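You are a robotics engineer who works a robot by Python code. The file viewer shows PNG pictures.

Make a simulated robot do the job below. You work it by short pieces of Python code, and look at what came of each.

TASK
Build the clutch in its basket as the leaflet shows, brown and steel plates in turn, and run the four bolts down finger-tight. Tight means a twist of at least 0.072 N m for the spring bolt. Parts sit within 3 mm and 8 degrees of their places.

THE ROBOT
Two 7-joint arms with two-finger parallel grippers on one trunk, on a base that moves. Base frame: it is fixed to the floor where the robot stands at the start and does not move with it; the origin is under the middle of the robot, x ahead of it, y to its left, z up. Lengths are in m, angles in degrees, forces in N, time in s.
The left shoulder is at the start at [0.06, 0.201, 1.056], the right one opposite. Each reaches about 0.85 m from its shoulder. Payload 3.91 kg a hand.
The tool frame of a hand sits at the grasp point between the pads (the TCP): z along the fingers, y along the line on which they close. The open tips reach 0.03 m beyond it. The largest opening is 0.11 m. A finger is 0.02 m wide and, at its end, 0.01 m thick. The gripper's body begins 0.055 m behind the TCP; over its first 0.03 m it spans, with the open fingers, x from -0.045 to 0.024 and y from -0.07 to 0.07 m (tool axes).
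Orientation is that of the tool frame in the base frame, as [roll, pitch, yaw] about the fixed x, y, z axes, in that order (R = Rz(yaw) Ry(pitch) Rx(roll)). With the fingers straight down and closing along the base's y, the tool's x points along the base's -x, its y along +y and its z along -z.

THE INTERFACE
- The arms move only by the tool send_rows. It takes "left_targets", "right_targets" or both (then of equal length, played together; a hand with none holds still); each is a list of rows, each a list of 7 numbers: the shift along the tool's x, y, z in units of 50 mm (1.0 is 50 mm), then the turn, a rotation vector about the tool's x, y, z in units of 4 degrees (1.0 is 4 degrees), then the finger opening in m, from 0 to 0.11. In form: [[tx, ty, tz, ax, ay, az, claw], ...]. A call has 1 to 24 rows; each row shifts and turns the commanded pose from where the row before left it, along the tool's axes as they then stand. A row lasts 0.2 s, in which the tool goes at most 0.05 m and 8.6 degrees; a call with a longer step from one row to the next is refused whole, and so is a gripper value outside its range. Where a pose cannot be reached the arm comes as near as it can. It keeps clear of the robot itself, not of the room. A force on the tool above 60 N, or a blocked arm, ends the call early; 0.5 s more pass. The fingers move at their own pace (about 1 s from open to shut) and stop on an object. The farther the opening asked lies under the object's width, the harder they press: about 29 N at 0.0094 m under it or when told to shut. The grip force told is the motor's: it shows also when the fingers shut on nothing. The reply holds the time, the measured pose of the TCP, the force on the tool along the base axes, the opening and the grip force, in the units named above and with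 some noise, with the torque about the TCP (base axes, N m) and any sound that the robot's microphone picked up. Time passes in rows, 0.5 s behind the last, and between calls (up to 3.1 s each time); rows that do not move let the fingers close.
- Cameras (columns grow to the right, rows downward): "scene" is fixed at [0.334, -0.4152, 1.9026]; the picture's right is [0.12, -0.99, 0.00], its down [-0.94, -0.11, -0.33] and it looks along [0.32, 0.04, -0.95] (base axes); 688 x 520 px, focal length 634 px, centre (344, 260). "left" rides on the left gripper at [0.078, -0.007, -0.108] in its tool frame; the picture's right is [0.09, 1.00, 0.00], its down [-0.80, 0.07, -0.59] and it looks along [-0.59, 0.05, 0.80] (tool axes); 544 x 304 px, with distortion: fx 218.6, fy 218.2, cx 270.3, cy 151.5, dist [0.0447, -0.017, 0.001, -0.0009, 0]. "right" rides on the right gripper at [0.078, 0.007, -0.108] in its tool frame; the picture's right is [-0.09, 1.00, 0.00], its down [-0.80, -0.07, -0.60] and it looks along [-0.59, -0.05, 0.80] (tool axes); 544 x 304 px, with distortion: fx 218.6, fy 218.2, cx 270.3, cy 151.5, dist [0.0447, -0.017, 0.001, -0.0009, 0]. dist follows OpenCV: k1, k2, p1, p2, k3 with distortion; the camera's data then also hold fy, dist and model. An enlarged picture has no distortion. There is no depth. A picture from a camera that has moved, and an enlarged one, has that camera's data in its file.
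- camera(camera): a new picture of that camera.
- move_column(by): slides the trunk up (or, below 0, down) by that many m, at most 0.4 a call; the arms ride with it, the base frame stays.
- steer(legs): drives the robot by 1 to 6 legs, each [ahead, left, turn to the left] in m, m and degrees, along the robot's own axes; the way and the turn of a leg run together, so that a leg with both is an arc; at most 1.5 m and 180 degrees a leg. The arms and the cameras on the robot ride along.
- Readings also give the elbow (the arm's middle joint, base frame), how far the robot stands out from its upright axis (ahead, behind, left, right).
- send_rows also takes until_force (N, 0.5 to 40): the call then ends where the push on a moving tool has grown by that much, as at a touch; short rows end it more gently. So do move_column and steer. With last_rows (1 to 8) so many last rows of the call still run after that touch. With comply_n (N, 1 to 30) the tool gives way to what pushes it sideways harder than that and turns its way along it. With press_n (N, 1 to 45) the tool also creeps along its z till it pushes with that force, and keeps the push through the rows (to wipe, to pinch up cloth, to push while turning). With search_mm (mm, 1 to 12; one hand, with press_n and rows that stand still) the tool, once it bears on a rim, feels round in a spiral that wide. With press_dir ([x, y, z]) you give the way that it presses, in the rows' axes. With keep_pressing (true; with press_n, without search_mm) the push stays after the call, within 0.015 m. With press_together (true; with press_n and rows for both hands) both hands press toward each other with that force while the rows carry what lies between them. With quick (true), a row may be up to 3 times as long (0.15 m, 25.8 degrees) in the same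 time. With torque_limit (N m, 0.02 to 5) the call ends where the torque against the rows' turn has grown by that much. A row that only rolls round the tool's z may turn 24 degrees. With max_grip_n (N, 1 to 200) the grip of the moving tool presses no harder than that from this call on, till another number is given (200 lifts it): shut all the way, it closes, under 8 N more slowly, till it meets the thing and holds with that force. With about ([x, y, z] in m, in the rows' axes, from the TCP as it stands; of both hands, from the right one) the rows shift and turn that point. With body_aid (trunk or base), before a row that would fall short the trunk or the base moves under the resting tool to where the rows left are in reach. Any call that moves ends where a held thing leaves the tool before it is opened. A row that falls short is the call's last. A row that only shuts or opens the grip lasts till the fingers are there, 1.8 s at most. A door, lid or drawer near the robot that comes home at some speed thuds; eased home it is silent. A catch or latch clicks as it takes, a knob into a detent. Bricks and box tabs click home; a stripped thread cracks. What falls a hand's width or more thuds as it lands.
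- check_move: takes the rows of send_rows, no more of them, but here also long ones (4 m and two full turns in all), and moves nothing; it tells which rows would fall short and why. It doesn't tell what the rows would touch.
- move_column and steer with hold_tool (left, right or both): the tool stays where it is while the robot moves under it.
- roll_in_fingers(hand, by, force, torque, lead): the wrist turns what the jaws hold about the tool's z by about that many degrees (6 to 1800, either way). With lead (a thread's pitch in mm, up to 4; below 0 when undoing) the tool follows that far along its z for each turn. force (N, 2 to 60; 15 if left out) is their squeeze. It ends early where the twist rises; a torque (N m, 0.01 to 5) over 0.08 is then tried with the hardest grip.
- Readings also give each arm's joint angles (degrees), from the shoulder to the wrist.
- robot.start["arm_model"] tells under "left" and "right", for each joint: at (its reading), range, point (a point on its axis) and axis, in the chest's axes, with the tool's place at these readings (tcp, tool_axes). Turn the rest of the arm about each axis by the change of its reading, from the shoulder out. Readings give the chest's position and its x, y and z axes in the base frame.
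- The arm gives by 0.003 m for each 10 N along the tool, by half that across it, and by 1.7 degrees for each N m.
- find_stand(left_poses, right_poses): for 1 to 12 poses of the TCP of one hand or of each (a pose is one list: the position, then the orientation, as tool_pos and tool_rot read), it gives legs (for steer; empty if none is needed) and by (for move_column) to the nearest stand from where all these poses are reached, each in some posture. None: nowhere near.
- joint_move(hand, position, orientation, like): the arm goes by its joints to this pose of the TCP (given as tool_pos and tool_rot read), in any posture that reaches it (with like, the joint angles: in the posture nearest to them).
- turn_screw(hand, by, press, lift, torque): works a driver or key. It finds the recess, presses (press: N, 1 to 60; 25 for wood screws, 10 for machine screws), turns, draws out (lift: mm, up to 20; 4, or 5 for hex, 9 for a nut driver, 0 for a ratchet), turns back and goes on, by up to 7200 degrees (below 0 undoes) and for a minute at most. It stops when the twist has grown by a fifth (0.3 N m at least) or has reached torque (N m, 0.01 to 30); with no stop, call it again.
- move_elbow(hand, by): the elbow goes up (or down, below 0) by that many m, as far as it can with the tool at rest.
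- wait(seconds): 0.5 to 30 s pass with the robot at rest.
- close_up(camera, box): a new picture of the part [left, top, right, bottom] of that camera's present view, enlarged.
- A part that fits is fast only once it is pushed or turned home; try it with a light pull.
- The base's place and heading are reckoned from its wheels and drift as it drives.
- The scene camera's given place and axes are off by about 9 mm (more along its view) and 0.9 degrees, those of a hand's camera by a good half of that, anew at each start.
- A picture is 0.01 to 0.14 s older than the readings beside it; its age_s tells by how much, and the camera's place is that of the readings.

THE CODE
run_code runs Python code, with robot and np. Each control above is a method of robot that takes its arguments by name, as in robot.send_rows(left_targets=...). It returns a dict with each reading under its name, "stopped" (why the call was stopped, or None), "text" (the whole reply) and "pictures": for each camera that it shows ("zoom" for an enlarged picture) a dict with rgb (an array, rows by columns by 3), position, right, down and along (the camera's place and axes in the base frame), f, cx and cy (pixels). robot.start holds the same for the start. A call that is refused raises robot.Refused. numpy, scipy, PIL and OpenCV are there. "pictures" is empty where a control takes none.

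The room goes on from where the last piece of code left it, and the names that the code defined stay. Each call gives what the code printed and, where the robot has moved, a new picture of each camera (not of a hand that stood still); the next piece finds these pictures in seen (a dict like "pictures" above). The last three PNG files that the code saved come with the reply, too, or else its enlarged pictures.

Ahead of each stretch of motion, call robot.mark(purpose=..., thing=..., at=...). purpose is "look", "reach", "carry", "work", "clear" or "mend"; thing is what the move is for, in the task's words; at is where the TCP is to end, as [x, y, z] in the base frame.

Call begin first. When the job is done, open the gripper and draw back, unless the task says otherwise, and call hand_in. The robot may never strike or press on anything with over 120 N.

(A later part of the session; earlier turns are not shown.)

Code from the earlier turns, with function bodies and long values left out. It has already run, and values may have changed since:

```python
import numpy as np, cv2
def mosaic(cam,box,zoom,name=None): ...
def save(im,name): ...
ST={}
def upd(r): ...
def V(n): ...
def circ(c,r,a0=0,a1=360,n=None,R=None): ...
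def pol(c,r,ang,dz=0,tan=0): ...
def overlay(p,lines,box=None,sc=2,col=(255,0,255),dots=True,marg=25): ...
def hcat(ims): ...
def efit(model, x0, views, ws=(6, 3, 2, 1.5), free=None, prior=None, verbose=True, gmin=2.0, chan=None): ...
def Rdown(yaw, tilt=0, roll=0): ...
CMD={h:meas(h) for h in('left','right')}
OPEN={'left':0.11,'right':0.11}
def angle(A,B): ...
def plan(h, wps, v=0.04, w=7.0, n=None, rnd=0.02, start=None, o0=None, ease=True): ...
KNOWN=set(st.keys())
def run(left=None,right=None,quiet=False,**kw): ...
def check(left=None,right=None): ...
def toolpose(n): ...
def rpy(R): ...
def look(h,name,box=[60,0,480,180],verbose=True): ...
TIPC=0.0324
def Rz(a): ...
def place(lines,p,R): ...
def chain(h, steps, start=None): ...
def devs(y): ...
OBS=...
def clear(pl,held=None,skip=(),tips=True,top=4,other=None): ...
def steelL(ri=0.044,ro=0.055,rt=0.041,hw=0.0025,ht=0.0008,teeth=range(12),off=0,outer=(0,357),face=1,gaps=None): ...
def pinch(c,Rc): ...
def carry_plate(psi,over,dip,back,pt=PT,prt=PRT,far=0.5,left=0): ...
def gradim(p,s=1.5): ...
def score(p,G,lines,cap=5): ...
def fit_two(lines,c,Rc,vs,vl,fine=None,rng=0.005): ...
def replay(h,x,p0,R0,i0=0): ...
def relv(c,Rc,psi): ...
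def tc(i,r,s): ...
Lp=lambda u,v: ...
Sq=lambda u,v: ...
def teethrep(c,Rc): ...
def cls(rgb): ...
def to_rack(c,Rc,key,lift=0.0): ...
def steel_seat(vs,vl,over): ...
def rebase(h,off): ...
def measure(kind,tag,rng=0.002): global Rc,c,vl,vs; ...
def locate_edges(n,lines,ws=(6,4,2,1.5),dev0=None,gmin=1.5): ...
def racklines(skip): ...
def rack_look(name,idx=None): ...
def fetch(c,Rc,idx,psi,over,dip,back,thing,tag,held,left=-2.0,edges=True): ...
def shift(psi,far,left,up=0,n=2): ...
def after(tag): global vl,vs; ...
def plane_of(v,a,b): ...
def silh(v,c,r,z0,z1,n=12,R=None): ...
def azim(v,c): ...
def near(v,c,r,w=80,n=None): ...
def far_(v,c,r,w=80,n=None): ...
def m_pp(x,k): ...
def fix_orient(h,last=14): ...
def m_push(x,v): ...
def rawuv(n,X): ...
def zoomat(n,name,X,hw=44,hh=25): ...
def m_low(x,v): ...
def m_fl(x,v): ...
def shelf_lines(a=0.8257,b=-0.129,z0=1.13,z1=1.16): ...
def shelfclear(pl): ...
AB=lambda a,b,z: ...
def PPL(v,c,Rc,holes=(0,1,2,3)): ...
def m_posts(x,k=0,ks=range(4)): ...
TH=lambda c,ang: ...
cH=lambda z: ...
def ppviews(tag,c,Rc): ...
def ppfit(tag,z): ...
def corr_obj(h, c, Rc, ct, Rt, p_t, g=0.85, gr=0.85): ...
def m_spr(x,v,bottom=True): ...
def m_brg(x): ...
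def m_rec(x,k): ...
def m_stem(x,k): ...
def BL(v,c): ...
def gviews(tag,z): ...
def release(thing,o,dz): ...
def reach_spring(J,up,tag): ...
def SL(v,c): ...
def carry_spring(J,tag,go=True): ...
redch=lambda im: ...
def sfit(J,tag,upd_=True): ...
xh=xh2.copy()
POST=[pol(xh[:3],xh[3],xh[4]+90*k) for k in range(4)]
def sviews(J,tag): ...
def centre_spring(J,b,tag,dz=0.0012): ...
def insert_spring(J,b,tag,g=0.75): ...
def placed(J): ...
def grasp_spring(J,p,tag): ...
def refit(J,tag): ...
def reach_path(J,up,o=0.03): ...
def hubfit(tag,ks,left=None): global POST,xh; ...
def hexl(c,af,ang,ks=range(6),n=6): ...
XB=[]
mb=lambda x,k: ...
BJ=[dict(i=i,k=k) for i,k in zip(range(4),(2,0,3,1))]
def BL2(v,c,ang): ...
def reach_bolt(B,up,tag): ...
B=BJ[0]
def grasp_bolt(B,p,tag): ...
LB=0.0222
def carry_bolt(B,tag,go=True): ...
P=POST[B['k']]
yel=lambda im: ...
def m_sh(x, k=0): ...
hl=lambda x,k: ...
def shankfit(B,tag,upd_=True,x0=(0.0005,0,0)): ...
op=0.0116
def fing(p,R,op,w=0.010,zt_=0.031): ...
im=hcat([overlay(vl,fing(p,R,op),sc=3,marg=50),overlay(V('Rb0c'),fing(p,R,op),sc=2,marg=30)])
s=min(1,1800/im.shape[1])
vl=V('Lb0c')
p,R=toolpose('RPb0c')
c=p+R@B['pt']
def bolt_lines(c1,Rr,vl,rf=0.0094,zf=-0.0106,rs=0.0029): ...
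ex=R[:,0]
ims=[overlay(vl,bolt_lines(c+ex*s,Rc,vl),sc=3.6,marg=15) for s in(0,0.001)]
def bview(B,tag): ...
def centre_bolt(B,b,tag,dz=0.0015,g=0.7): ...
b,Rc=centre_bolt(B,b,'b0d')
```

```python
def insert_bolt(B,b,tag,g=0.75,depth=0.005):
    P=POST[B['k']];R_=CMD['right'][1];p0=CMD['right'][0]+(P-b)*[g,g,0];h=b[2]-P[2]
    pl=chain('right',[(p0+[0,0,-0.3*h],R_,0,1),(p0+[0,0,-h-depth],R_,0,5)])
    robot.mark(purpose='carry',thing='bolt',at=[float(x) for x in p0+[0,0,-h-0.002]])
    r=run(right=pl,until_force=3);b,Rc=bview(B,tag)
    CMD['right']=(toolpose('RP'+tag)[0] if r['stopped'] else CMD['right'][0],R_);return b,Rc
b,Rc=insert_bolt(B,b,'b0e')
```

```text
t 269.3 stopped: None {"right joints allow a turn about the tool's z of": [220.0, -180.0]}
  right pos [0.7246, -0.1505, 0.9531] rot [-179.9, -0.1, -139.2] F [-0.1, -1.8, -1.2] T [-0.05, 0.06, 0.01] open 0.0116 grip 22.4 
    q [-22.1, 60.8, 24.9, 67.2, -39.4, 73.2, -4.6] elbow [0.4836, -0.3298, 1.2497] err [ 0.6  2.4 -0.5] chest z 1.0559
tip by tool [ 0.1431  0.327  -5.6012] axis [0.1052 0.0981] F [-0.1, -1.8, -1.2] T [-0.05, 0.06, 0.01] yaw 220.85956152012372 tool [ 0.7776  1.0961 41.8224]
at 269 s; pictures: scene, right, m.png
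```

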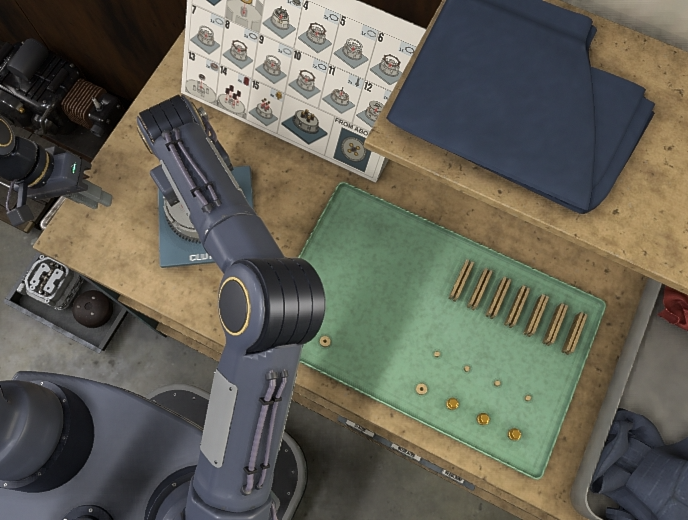

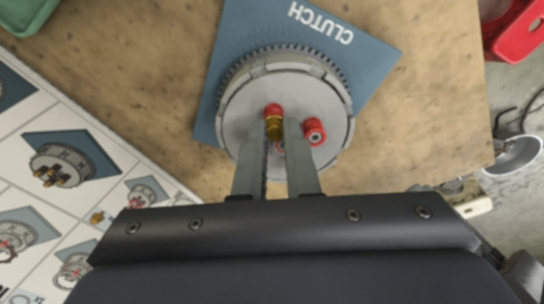

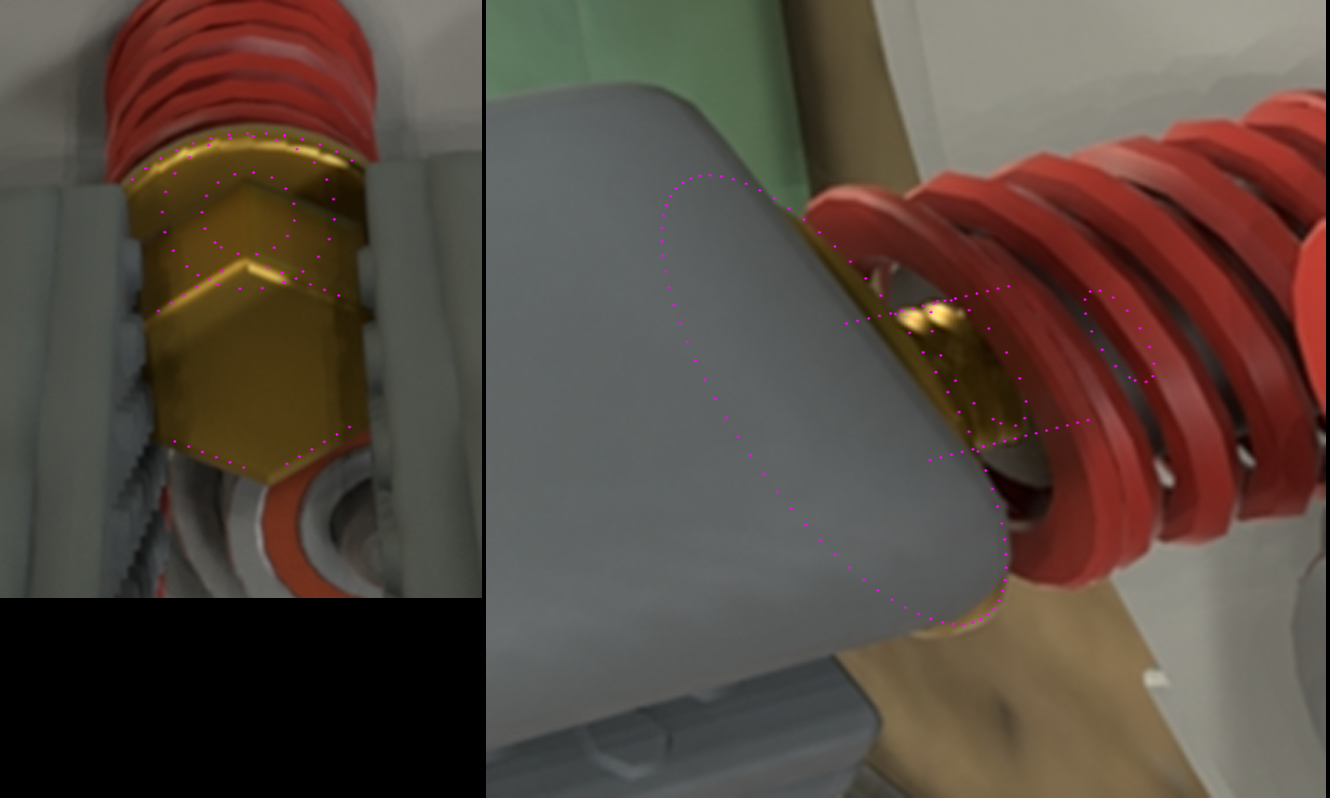

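```python
R_=CMD['right'][1];p0=CMD['right'][0]+[0,-0.0004,0]
r=run(right=chain('right',[(p0+[0,0,-0.0055],R_,0,6)]),until_force=3);b,Rc=bview(B,'b0f')
CMD['right']=(toolpose('RPb0f')[0] if r['stopped'] else CMD['right'][0],R_);print(r['text'])
```

```text
t 270.5 stopped: stopped in row 4 (right hand): the force on the tool changed by as much as was asked; the commanded pose now lies on the row's line, as far along as the tool got {"right joints allow a turn about the tool's z of": [220.0, -180.0], 'stopped in row 4 (right hand)': "the force on the tool changed by as much as was asked; the commanded pose now lies on the row's line, as far along as the tool got"}
  right pos [0.7245, -0.1505, 0.953] rot [-179.9, -0.1, -139.2] F [-2.1, -1.7, -0.2] T [-0.06, 0.02, -0.01] open 0.0116 grip 22.9 
    q [-22.1, 60.7, 24.9, 67.3, -39.3, 73.1, -4.6] elbow [0.4792, -0.3281, 1.2503] err [0. 0. 0.] chest z 1.0559
tip by tool [ 0.1427  0.4518 -5.6746] axis [0.0711 0.0631] F [-2.1, -1.7, -0.2] T [-0.06, 0.02, -0.01] yaw 220.8289340407039 tool [ 0.7493  1.1917 41.7498]
t: 270.5
left_tool_pos: [0.7119, 0.0463, 0.914]
left_tool_rot: [-155.0, -0.2, -175.0]
left_force: [0.5, -1.0, -0.3]
left_wrist_torque: [0.04, -0.02, -0.04]
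left_opening: 0.02
left_grasp_force: 0.1
left_joint angles: [17.3, 23.0, -4.4, 111.2, 13.1, 38.5, -8.7]
left_elbow: [0.5059, 0.1919, 1.3327]
right_tool_pos: [0.7245, -0.1505, 0.953]
right_tool_rot: [-179.9, -0.1, -139.2]
right_force: [-2.1, -1.7, -0.2]
right_wrist_torque: [-0.06, 0.02, -0.01]
right_opening: 0.0116
right_grasp_force: 22.9
right_joint angles: [-22.1, 60.7, 24.9, 67.3, -39.3, 73.1, -4.6]
right_elbow: [0.4792, -0.3281, 1.2503]
right joints allow a turn about the tool's z of: [220.0, -180.0]
trunk travel left (down, up): [-0.5, 0.09]
robot x, y, heading: [0.2199, -0.0748, -19.3]
stands out: [0.566, 0.287, 0.416, 0.292]
chest position: [0.2198, -0.0735, 1.0559]
chest axes: [[0.9449, -0.3274, -0.0021], [0.3274, 0.9449, -0.0009], [0.0023, 0.0001, 1.0]]
stopped in row 4 (right hand): the force on the tool changed by as much as was asked; the commanded pose now lies on the row's line, as far along as the tool got
at 271 s; pictures: scene, m.png
```

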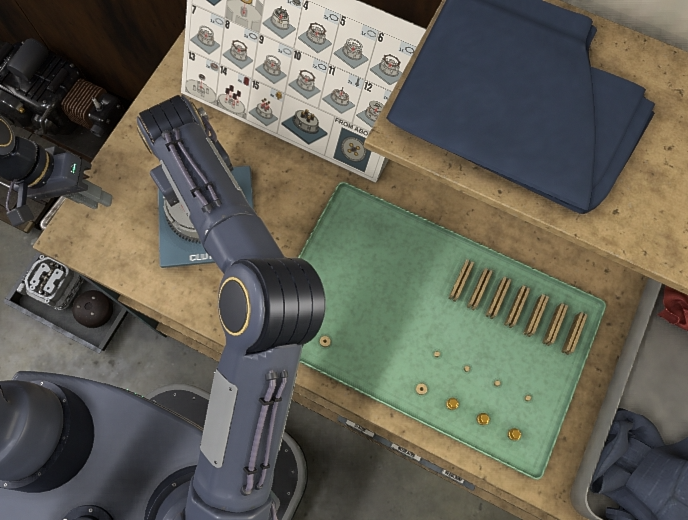

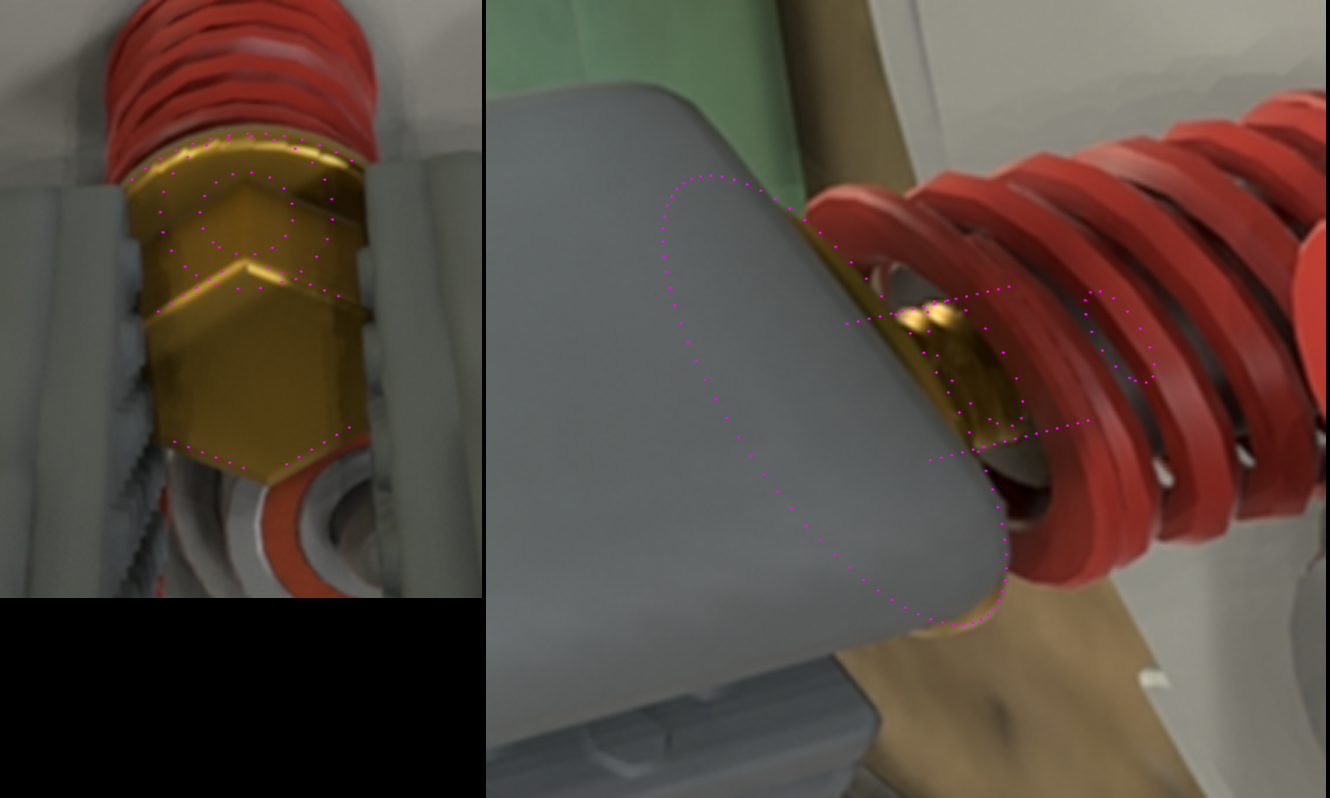

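```python
R_=CMD['right'][1];p0=CMD['right'][0]
robot.mark(purpose='work',thing='bolt',at=[float(x) for x in p0+[-0.00125,-0.0013,-0.005]])
r=run(right=[(p0,R_,0.017),(p0+[-0.00125,-0.0013,0],R_,0.017)],max_grip_n=200,quiet=True)
def bstate(B,tag,show_=True):
    p,R=look('right','RP'+tag,verbose=False);look('left','LP'+tag,box=[0,0,480,150],verbose=False);P=POST[B['k']]
    print('t',ST['t'],'tool-post',np.round((p-P)*1e3,2),'rpy',np.round(rpy(R),2),'F',ST['right_force'],'T',ST['right_wrist_torque'],'open',ST['right_opening'],'q7',ST['right_joint angles'][6])
    X=[P+[0,0,0.018],P-[0,0,0.008]];vr=zoomat('RP'+tag,'R'+tag,X,44,22);vl=zoomat('LP'+tag,'L'+tag,X,44,25);return p,R,vr,vl
def showb(vr,vl,L):
    save(hcat([overlay(vr,L,sc=2.4,marg=60),overlay(vl,L,sc=3,marg=60)]),'m')
p,R,vr,vl=bstate(B,'b0g');P=POST[B['k']]
showb(vr,vl,[circ(P+[0,0,0.0059],0.0094,0,355,60),circ(P+[0,0,0.0165],0.007,0,355,40)])
```

```text
t 271.8 tool-post [-0.26  0.4  41.47] rpy [ 179.98   -0.07 -139.17] F [-0.4, 0.2, 0.1] T [-0.01, -0.01, 0.02] open 0.0175 q7 -4.5
at 272 s; pictures: scene, right, m.png
```

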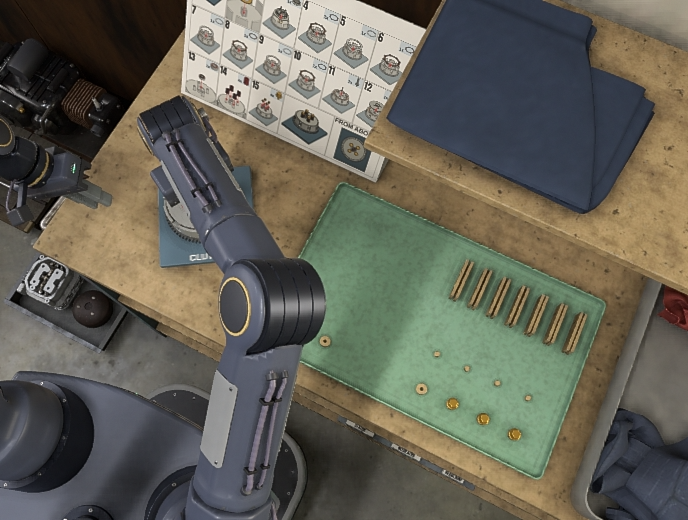

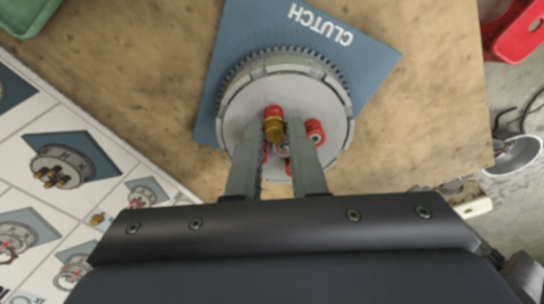

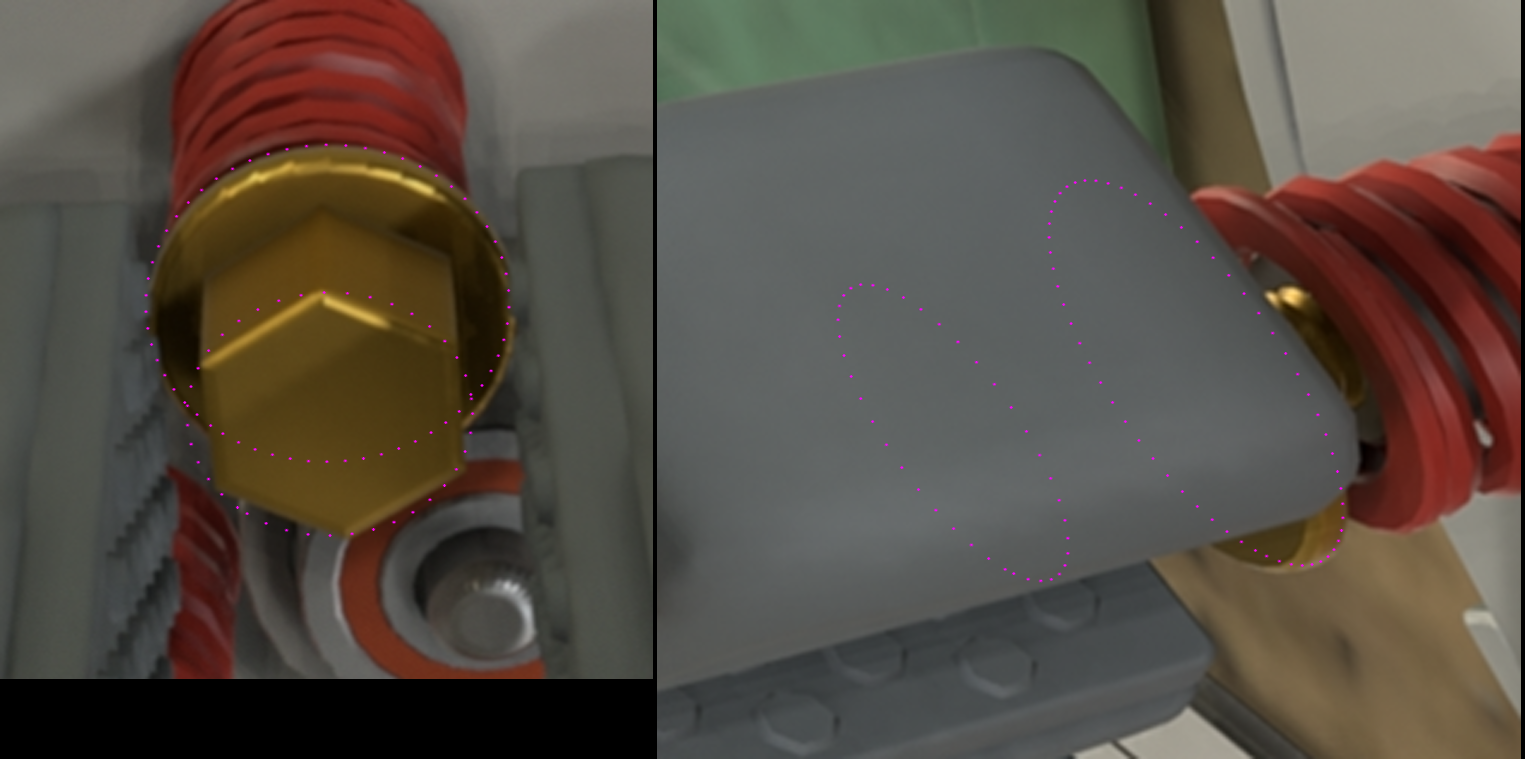

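```python
r=upd(robot.roll_in_fingers(hand='right',by=360,force=15,torque=0.1,lead=1.0));print({k:v for k,v in r.items() if k not in KNOWN or k=='stopped'})
print([l for l in r['text'].split('\n') if not l.startswith(('left','chest','trunk','robot','stands'))])
p,R,vr,vl=bstate(B,'b0h')
showb(vr,vl,[circ(P+[0,0,0.0049],0.0094,0,355,60),circ(P+[0,0,0.0155],0.007,0,355,40)])
```

```text
{'stopped': None, 'left_mean force': [0.13, 0.02, 0.25], 'right_mean force': [-0.04, -0.48, -0.6], 'fingers rolled': 360.0, 'strokes': 3}
['t: 290.1', 'right_tool_pos: [0.7232, -0.152, 0.9527]', 'right_tool_rot: [-179.9, 0.2, 40.9]', 'right_force: [0.1, 0.0, 0.8]', 'right_mean force: [-0.04, -0.48, -0.6]', 'right_wrist_torque: [0.0, 0.0, 0.02]', 'right_opening: 0.0196', 'right_grasp_force: 0.1', 'right_joint angles: [-48.0, 60.7, -25.0, 67.5, 5.4, 65.9, 150.5]', 'right_elbow: [0.4407, -0.2066, 1.2846]', 'fingers rolled: 360.0', 'strokes: 3']
t 290.1 tool-post [ 0.54  1.26 40.96] rpy [-179.85    0.18   40.69] F [0.1, 0.0, 0.8] T [0.0, 0.0, 0.02] open 0.0196 q7 150.5
at 290 s; pictures: scene, right, m.png
```

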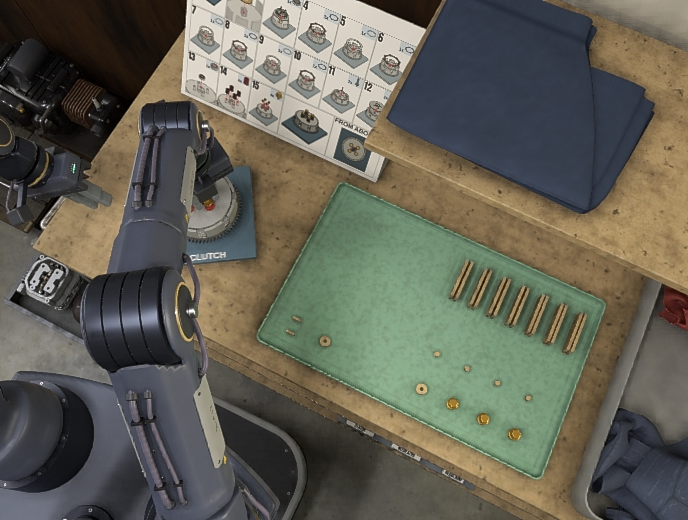

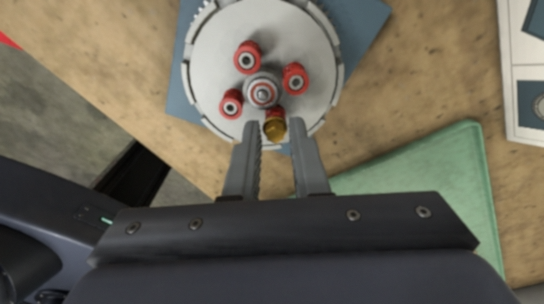

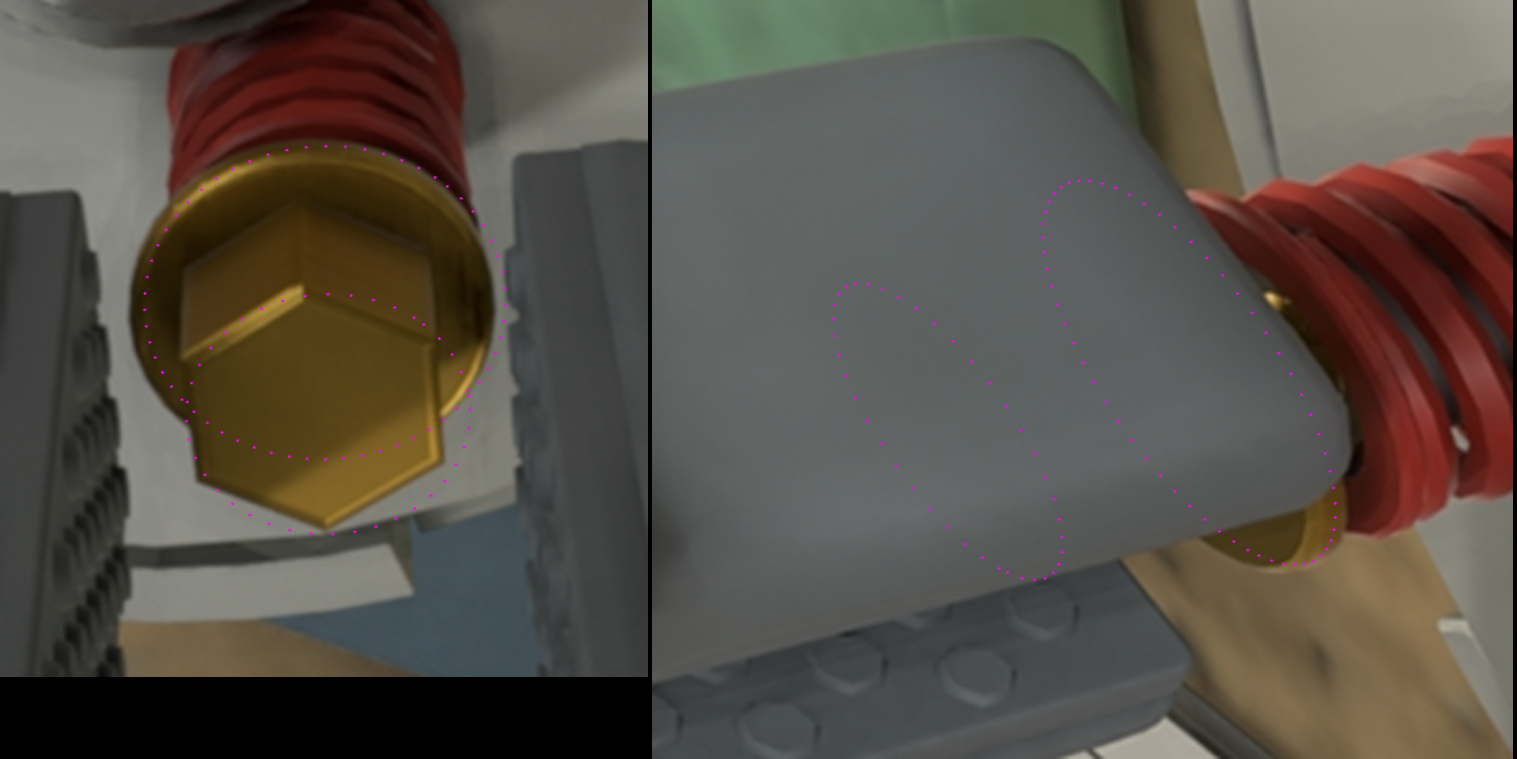

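```python
v=V('RPb0h');mp=lambda x,k:[circ(pol(x[:3],x[3],x[4]+90*i),r_,0,340,18) for i in(0,1,3) for r_ in(x[6],)]
x=efit(mp,xh,[v],ws=(4,2,1.5),free=[0,1,4]);print('hub by right',(x[:2]-xh[:2])*1e3,x[4]-xh[4],(pol(x[:3],x[3],x[4]+180)-P)*1e3)
mosaic('scene',[160,160,245,240],6,'Sb0h');w=V('Sb0h')
x2=efit(mp,xh,[vl],ws=(4,2,1.5),free=[0,1,4],verbose=False) if False else None
def headfit(v,P,z,ang,free=(0,1,3)):
    m=lambda x,k=0:hexl([x[0],x[1],x[2]],0.0121,x[3])+[near(v,[x[0],x[1],x[2]-0.0106],0.0094,70,20)]
    x=efit(m,[P[0],P[1],z,ang],[v],ws=(14,8,4,2),free=free);return x,m(x)
xx,L=headfit(vr,P,P[2]+0.0155,10.7);print('bolt by right',(xx[:3]-P)*1e3,xx[3])
save(hcat([overlay(v,mp(x,0),sc=2.5),overlay(vr,L,sc=2),overlay(w,m_posts(xh)+L,sc=2.5,marg=40)]),'m')
```

```text
fit: n 54, med 0.26 px, inliers 0.93
hub by right [-0.0805  0.5883] -0.5255567293921644 [-0.2751  0.7112  0.    ]
fit: n 45, med 0.51 px, inliers 0.69
bolt by right [ 0.0212  0.6057 15.5   ] 9.988700385578978
at 290 s; pictures: m.png
```

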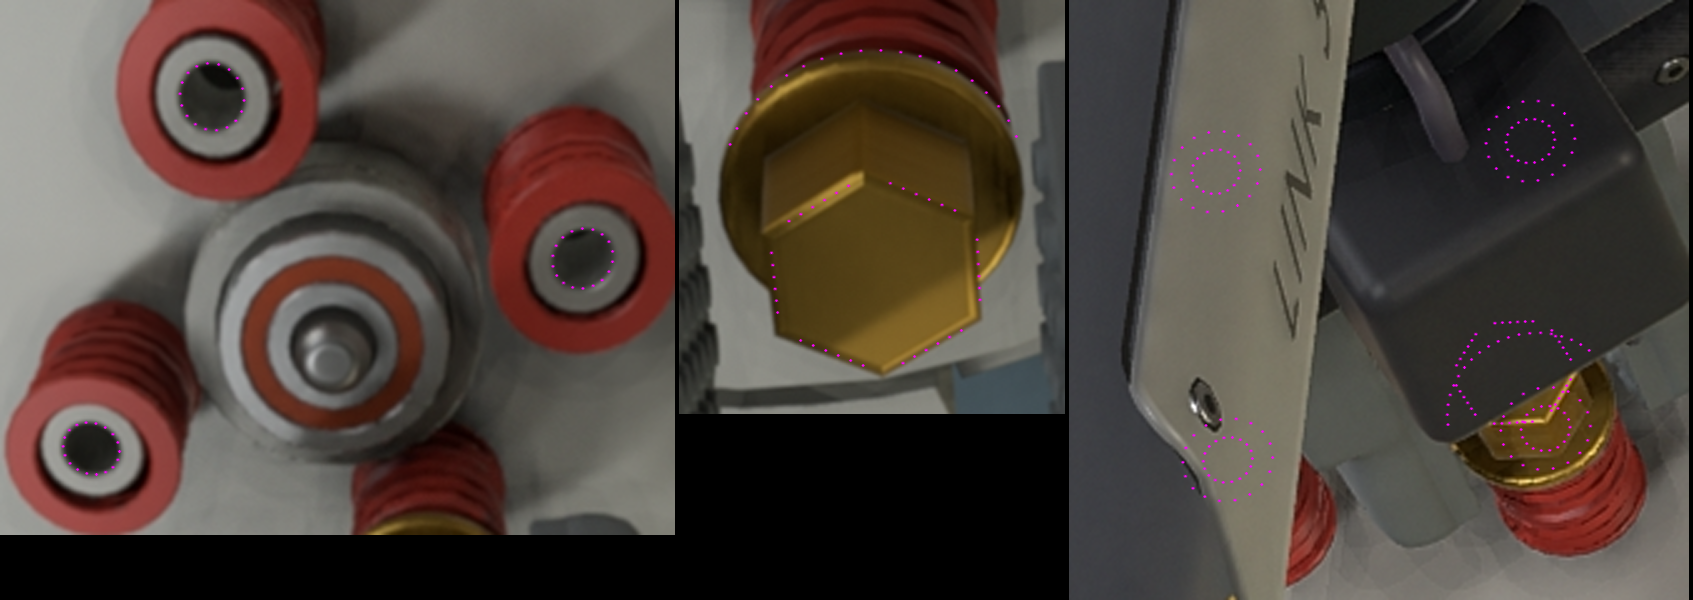

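```python
def roll(by,force=15,torque=0.1):
    r=upd(robot.roll_in_fingers(hand='right',by=by,force=force,torque=torque,lead=1.0))
    print('stopped:',r['stopped']);print([l for l in r['text'].split('\n') if not l.startswith(('left','chest','trunk','robot','stands'))]);OPEN['right']=r['right_opening'];return r
r=roll(1800)
p,R,vr,vl=bstate(B,'b0i')
showb(vr,vl,[circ(P+[0,0,0.0013],0.0094,0,355,60),circ(P+[0,0,0.0119],0.007,0,355,40)])
```

```text
stopped: the twist at the wrist rose to the torque asked for
['t: 362.1', 'right_tool_pos: [0.7231, -0.1518, 0.9522]', 'right_tool_rot: [-179.7, 0.1, 89.7]', 'right_force: [-1.0, -0.5, 0.3]', 'right_mean force: [0.31, 0.09, -0.04]', 'right_wrist_torque: [0.03, 0.0, -0.01]', 'right_opening: 0.0196', 'right_grasp_force: 0.2', 'right_joint angles: [-46.6, 60.2, -22.3, 67.5, 2.8, 65.7, 102.9]', 'right_elbow: [0.4463, -0.2165, 1.2864]', 'fingers rolled: 1051.0', 'strokes: 8', 'stopped: the twist at the wrist rose to the torque asked for']
t 362.1 tool-post [-0.07  1.27 40.34] rpy [-179.72    0.06   89.72] F [-1.0, -0.5, 0.3] T [0.03, 0.0, -0.01] open 0.0196 q7 102.9
at 362 s; pictures: scene, right, m.png
```

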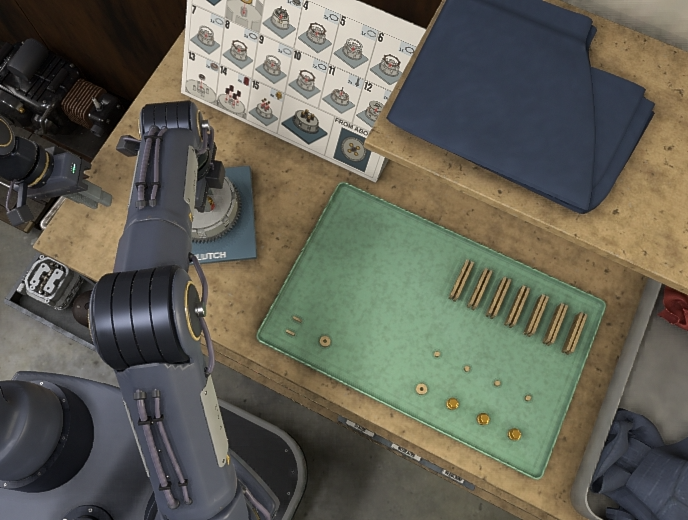

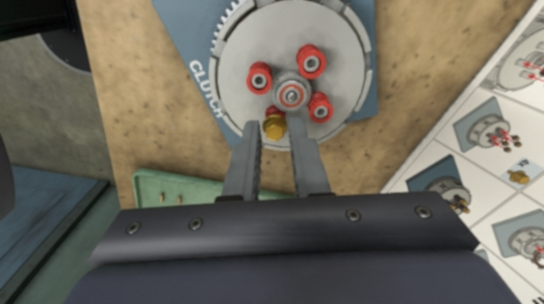

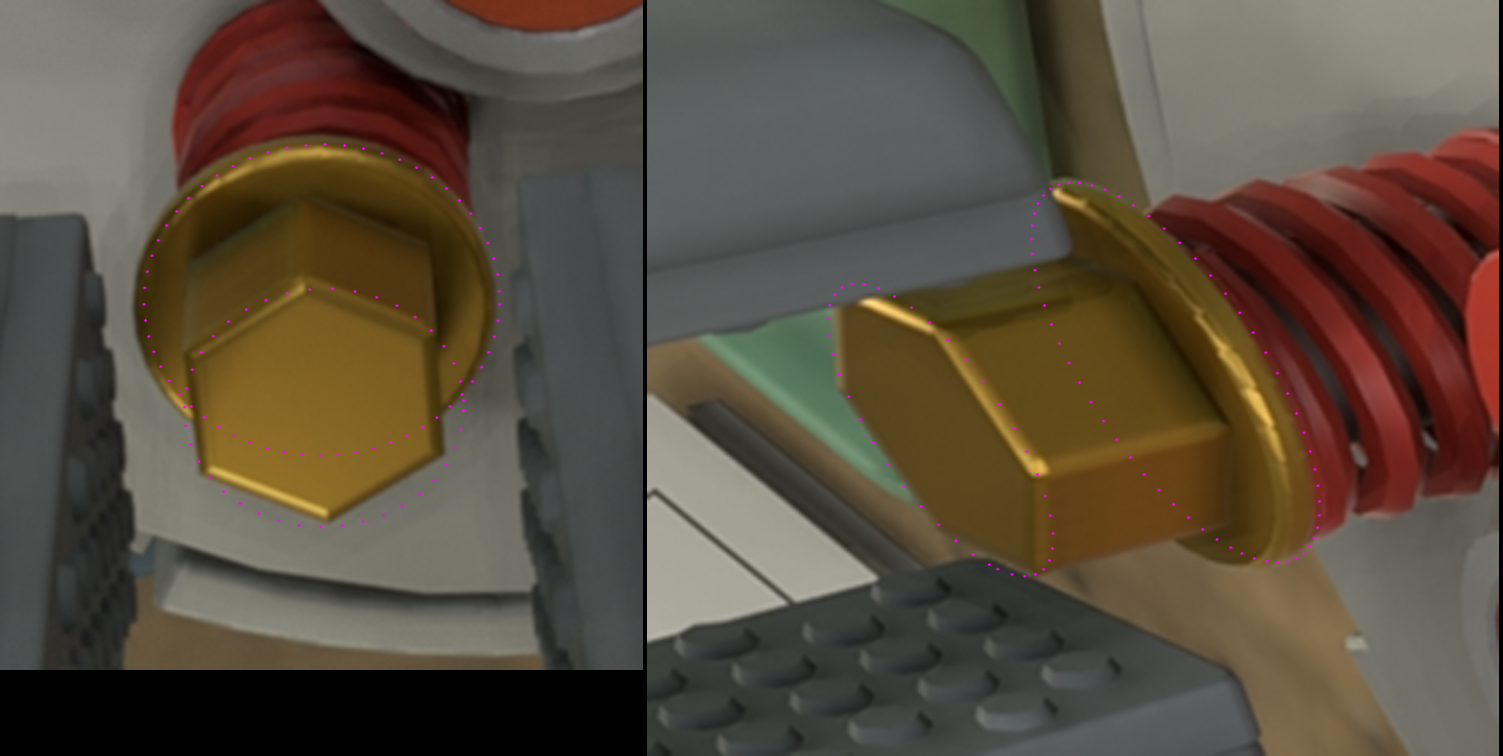

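```python
r=robot.camera(camera='right');print([k for k in r.keys()])
vs=[vr,vl]
m=lambda x,k:hexl([x[0],x[1],x[2]],0.0121,x[3],ks=range(6))+[near(vs[k],[x[0],x[1],x[4]],0.0094,70,20)]
xx=efit(m,[P[0]-0.0002,P[1]+0.0005,P[2]+0.0123,59.7,P[2]+0.0016],vs,ws=(6,4,2));print('bolt',(xx[:3]-P)*1e3,xx[3],(xx[4]-P[2])*1e3)
vl2=zoomat('LPb0i','Lb0i2',np.vstack([circ(cH(0.925),0.036),circ(cH(0.892),0.036)]),8,8);vr2=V('RPb0i')
for k in(0,1,3):
    vv=[vr2,vl2];ms=lambda x,j:[circ(x[:3],0.0086,0,350,30) if j==0 else far_(vl2,x[:3],0.0086,70,16),circ(x[:3],0.00555,0,350,24)]
    x=efit(ms,POST[k]+[0,0,0.0014],vv,ws=(4,2),verbose=False);print('spring',k,(x-POST[k])*1e3)
save(hcat([overlay(vs[k],m(xx,k),sc=2.2,marg=40) for k in(0,1)]+[vl2['rgb']]),'m')
```

```text
['stopped', 'text', 'taken', 'pictures']
fit: n 103, med 0.32 px, inliers 0.82
bolt [-0.1066  0.7818 12.4272] 60.346354469356804 1.8428376803512059
spring 0 [0.1808 0.0754 1.7957]
spring 1 [-0.0269  0.233   1.7858]
spring 3 [-0.4764  0.6352  1.8013]
at 362 s; pictures: m.png
```

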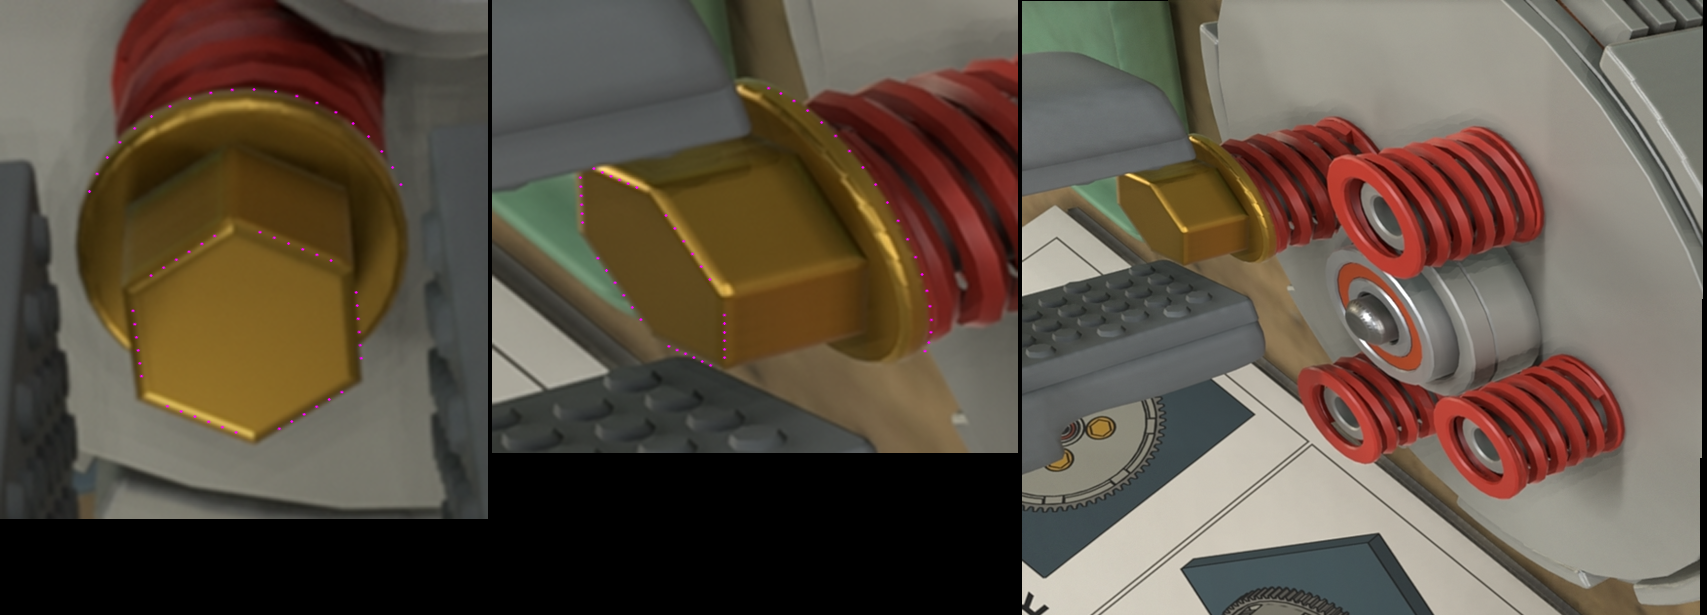

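```python
p,R=toolpose('RPb0i');y0=rpy(R)[2];CMD['right']=(p,Rdown(y0))
robot.mark(purpose='work',thing='bolt',at=[float(x) for x in p])
r=run(right=[(p,Rdown(y0),0.0)]*3);T0=ST['right_wrist_torque'][2]
r=run(right=[(p,Rdown(y0-0.8*k),0.0) for k in range(1,9)],torque_limit=0.11);print(r['text'])
Ts=[ST['right_wrist_torque'][2]]
for k in range(2): Ts.append(upd(robot.wait(seconds=0.5))['right_wrist_torque'][2])
print('Tz before',T0,'after',Ts)
p2,R2,vr,vl=bstate(B,'b0j');print('hand turned',y0-rpy(R2)[2])
vs=[vl];m1=lambda x,k:hexl([x[0],x[1],x[2]],0.0121,x[3],ks=range(6))
showb(vr,vl,hexl(xx[:3],0.0121,xx[3]))
```

```text
t 363.3 stopped: None {'left_mean force': [-0.06, -0.23, 0.06], 'right_mean force': [0.23, -0.08, -0.2], "right joints allow a turn about the tool's z of": [90.0, -310.0]}
  right pos [0.7222, -0.1511, 0.9514] rot [-179.6, 0.0, 89.6] F [1.2, 0.4, -0.2] T [0.01, 0.03, -0.01] open 0.0116 grip 28.5 
    q [-46.7, 60.2, -22.3, 67.6, 2.8, 65.9, 103.0] elbow [0.4423, -0.2155, 1.2866] err [-1.1 -0.6  0.3] chest z 1.0559
t 364.3 stopped: stopped in row 3 (right hand): the torque grew by the amount asked; the commanded pose is now the measured one {"right joints allow a turn about the tool's z of": [90.0, -310.0], 'stopped in row 3 (right hand)': 'the torque grew by the amount asked; the commanded pose is now the measured one'}
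  right pos [0.7227, -0.1512, 0.9515] rot [-179.7, 0.2, 88.9] F [-0.3, 0.0, -0.3] T [-0.03, -0.01, 0.0] open 0.0116 grip 29.1 
    q [-46.7, 60.3, -22.5, 67.5, 3.0, 65.8, 103.6] elbow [0.4423, -0.2155, 1.2866] err [0. 0. 0.] chest z 1.0559
t: 364.3
left_tool_pos: [0.7119, 0.0463, 0.914]
left_tool_rot: [-155.0, -0.2, -175.0]
left_force: [0.0, -1.2, 0.2]
left_wrist_torque: [0.0, 0.02, -0.01]
left_opening: 0.02
left_grasp_force: 0.1
left_joint angles: [17.2, 23.0, -4.4, 111.2, 13.0, 38.4, -8.6]
left_elbow: [0.5049, 0.1915, 1.3357]
right_tool_pos: [0.7227, -0.1512, 0.9515]
right_tool_rot: [-179.7, 0.2, 88.9]
right_force: [-0.3, 0.0, -0.3]
right_wrist_torque: [-0.03, -0.01, 0.0]
right_opening: 0.0116
right_grasp_force: 29.1
right_joint angles: [-46.7, 60.3, -22.5, 67.5, 3.0, 65.8, 103.6]
right_elbow: [0.4423, -0.2155, 1.2866]
right joints allow a turn about the tool's z of: [90.0, -310.0]
trunk travel left (down, up): [-0.5, 0.09]
robot x, y, heading: [0.2199, -0.0748, -19.3]
stands out: [0.566, 0.287, 0.416, 0.298]
chest position: [0.2197, -0.0732, 1.0559]
chest axes: [[0.9449, -0.3274, -0.002], [0.3274, 0.9449, -0.0012], [0.0022, 0.0005, 1.0]]
stopped in row 3 (right hand): the torque grew by the amount asked; the commanded pose is now the measured one
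Tz before -0.01 after [0.0, -0.01, -0.02]
t 365.4 tool-post [-0.15  1.71 40.55] rpy [-179.7     0.13   89.03] F [0.1, -1.7, -0.1] T [-0.05, -0.01, -0.02] open 0.0116 q7 103.6
hand turned 0.6912833388053912
at 365 s; pictures: scene, right, m.png
```

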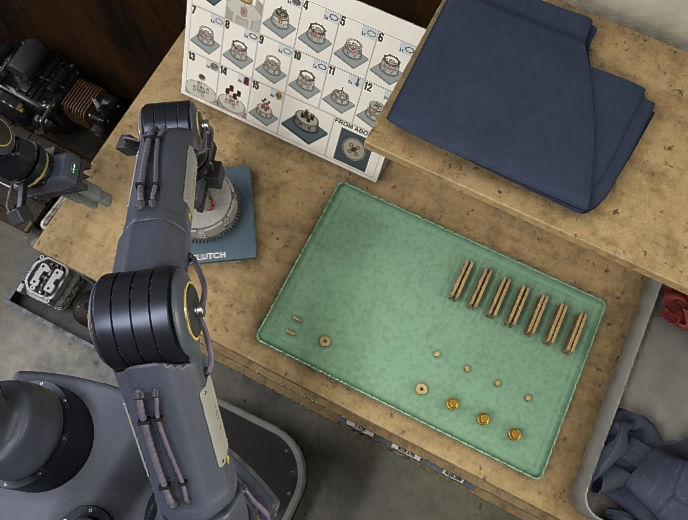

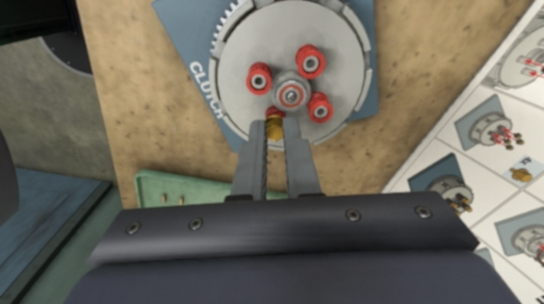

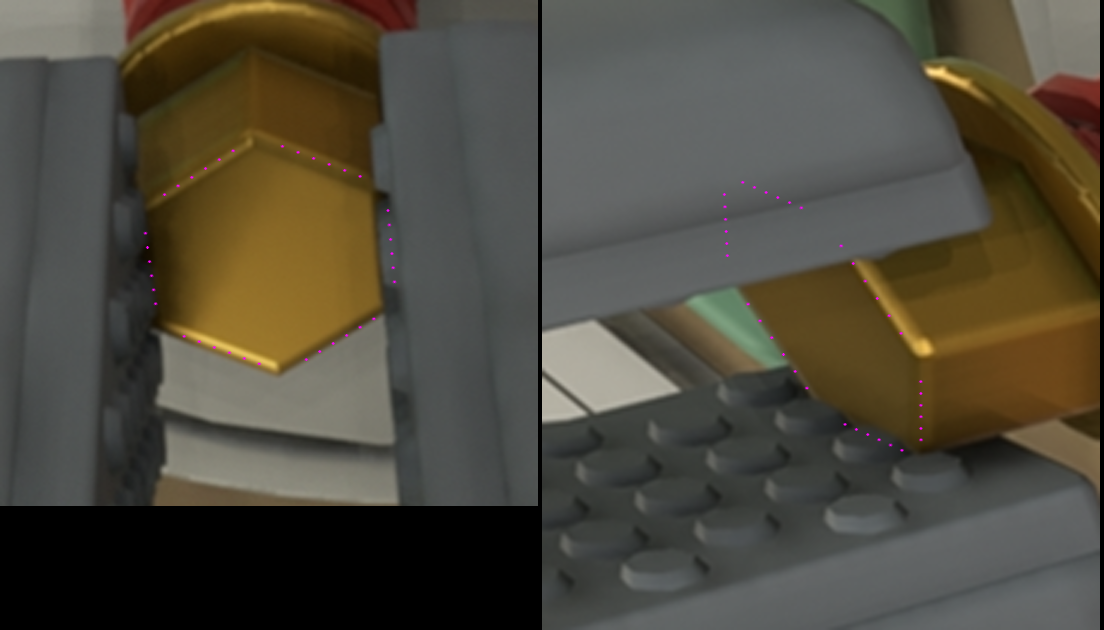

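```python
def headobs(k): OBS['head%d'%k]=np.vstack([circ(POST[k]+[0,0,z],0.0095 if z<0.0035 else 0.007,0,360,24) for z in np.linspace(0.002,0.0125,6)]+[circ(POST[k]+[0,0,0.0125],0.003,0,360,8)])
headobs(B['k']);CMD['right']=(p2,Rdown(rpy(R2)[2]));OPEN['right']=0.0
for B_ in BJ[1:]:
    x=XB[B_['i']];B_['g']=np.array([x[0],x[1],x[5]+0.0019+TIPC])+0.001*B_['Rp'][:,0];B_['h']=B_['g']+[0,0,0.013]
B=BJ[1];up=CMD['right'][0]+[0,0,0.018];pl=reach_path(B,up,o=0.024);print(len(pl));clear(pl,other='left');shelfclear(pl);check(right=[(up,CMD['right'][1],0.02)]+pl)
print(max(angle(a[1],b[1]) for a,b in zip(pl,pl[1:])))
```

```text
20
clearance: [(('hand', 'bolt1'), 8, 19), (('hand', 'head2'), 15, 0), (('hand', 'set2'), 26, 0), (('hand', 'posts'), 27, 0)]
shelf clearance mm [200. 200. 200. 200. 200.  68.  75.  81.  88.  95. 102. 108. 115. 122. 129. 135. 142. 151. 162. 166.]
right 21 rows: every row is in reach
7.8068874619635995
at 365 s; pictures: scene
```

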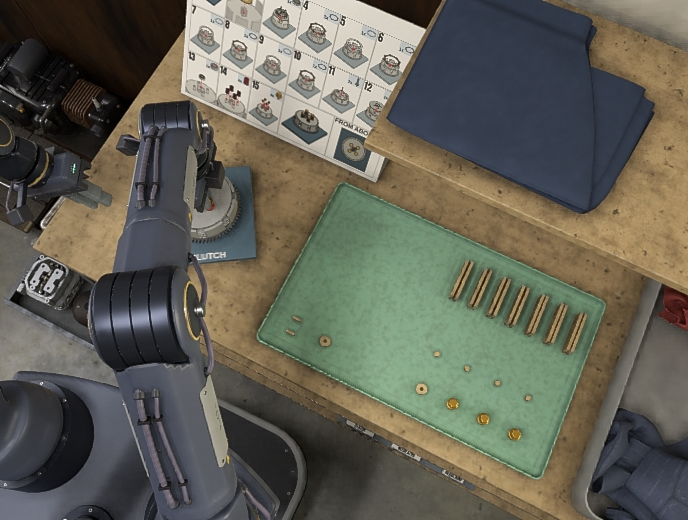

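```python
up=release('bolt',0.02,0.018)
p,R=reach_bolt(B,up,'b1a')
```

```text
release None [-0.2, 0.3, 0.0]
shelf clearance mm [200. 200. 200. 200. 200.  68.  75.  81.  88.  95. 102. 108. 115. 122. 129. 135. 142. 151. 162. 166.]
clearance: [(('hand', 'bolt1'), 8, 19), (('hand', 'head2'), 15, 0), (('hand', 'set2'), 26, 0), (('hand', 'posts'), 27, 0)]
t 372.2 stopped: None {"right joints allow a turn about the tool's z of": [310.0, -110.0]}
  right pos [0.4444, -0.5965, 0.8847] rot [179.6, -0.2, -139.5] F [-0.7, 0.0, 0.1] T [0.02, -0.03, -0.03] open 0.0242 grip 0.0 
    q [25.2, 24.6, -6.9, 105.4, -21.6, 42.0, -75.6] elbow [0.2744, -0.4787, 1.3217] err [-2.3 -0.9  3. ] chest z 1.0576
RPb1a n 96 dev [-2.62 -1.67 -0.25 -1.12 -0.27  2.39] sd [0.11 0.14 0.18 0.89 0.99 0.63] tool [ 444.1  -598.23  884.49] [ 179.64   -0.18 -139.5 ]
true-cmd [-2.6237 -2.6716  2.8366] [ 0.1617  0.3718 -0.2018]
fit: n 49, med 0.26 px, inliers 0.80
bolt off [-0.1199  0.0523  0.    ] [ 1.1491 -1.8124  0.1152]
at 372 s; pictures: scene, right, m.png
```

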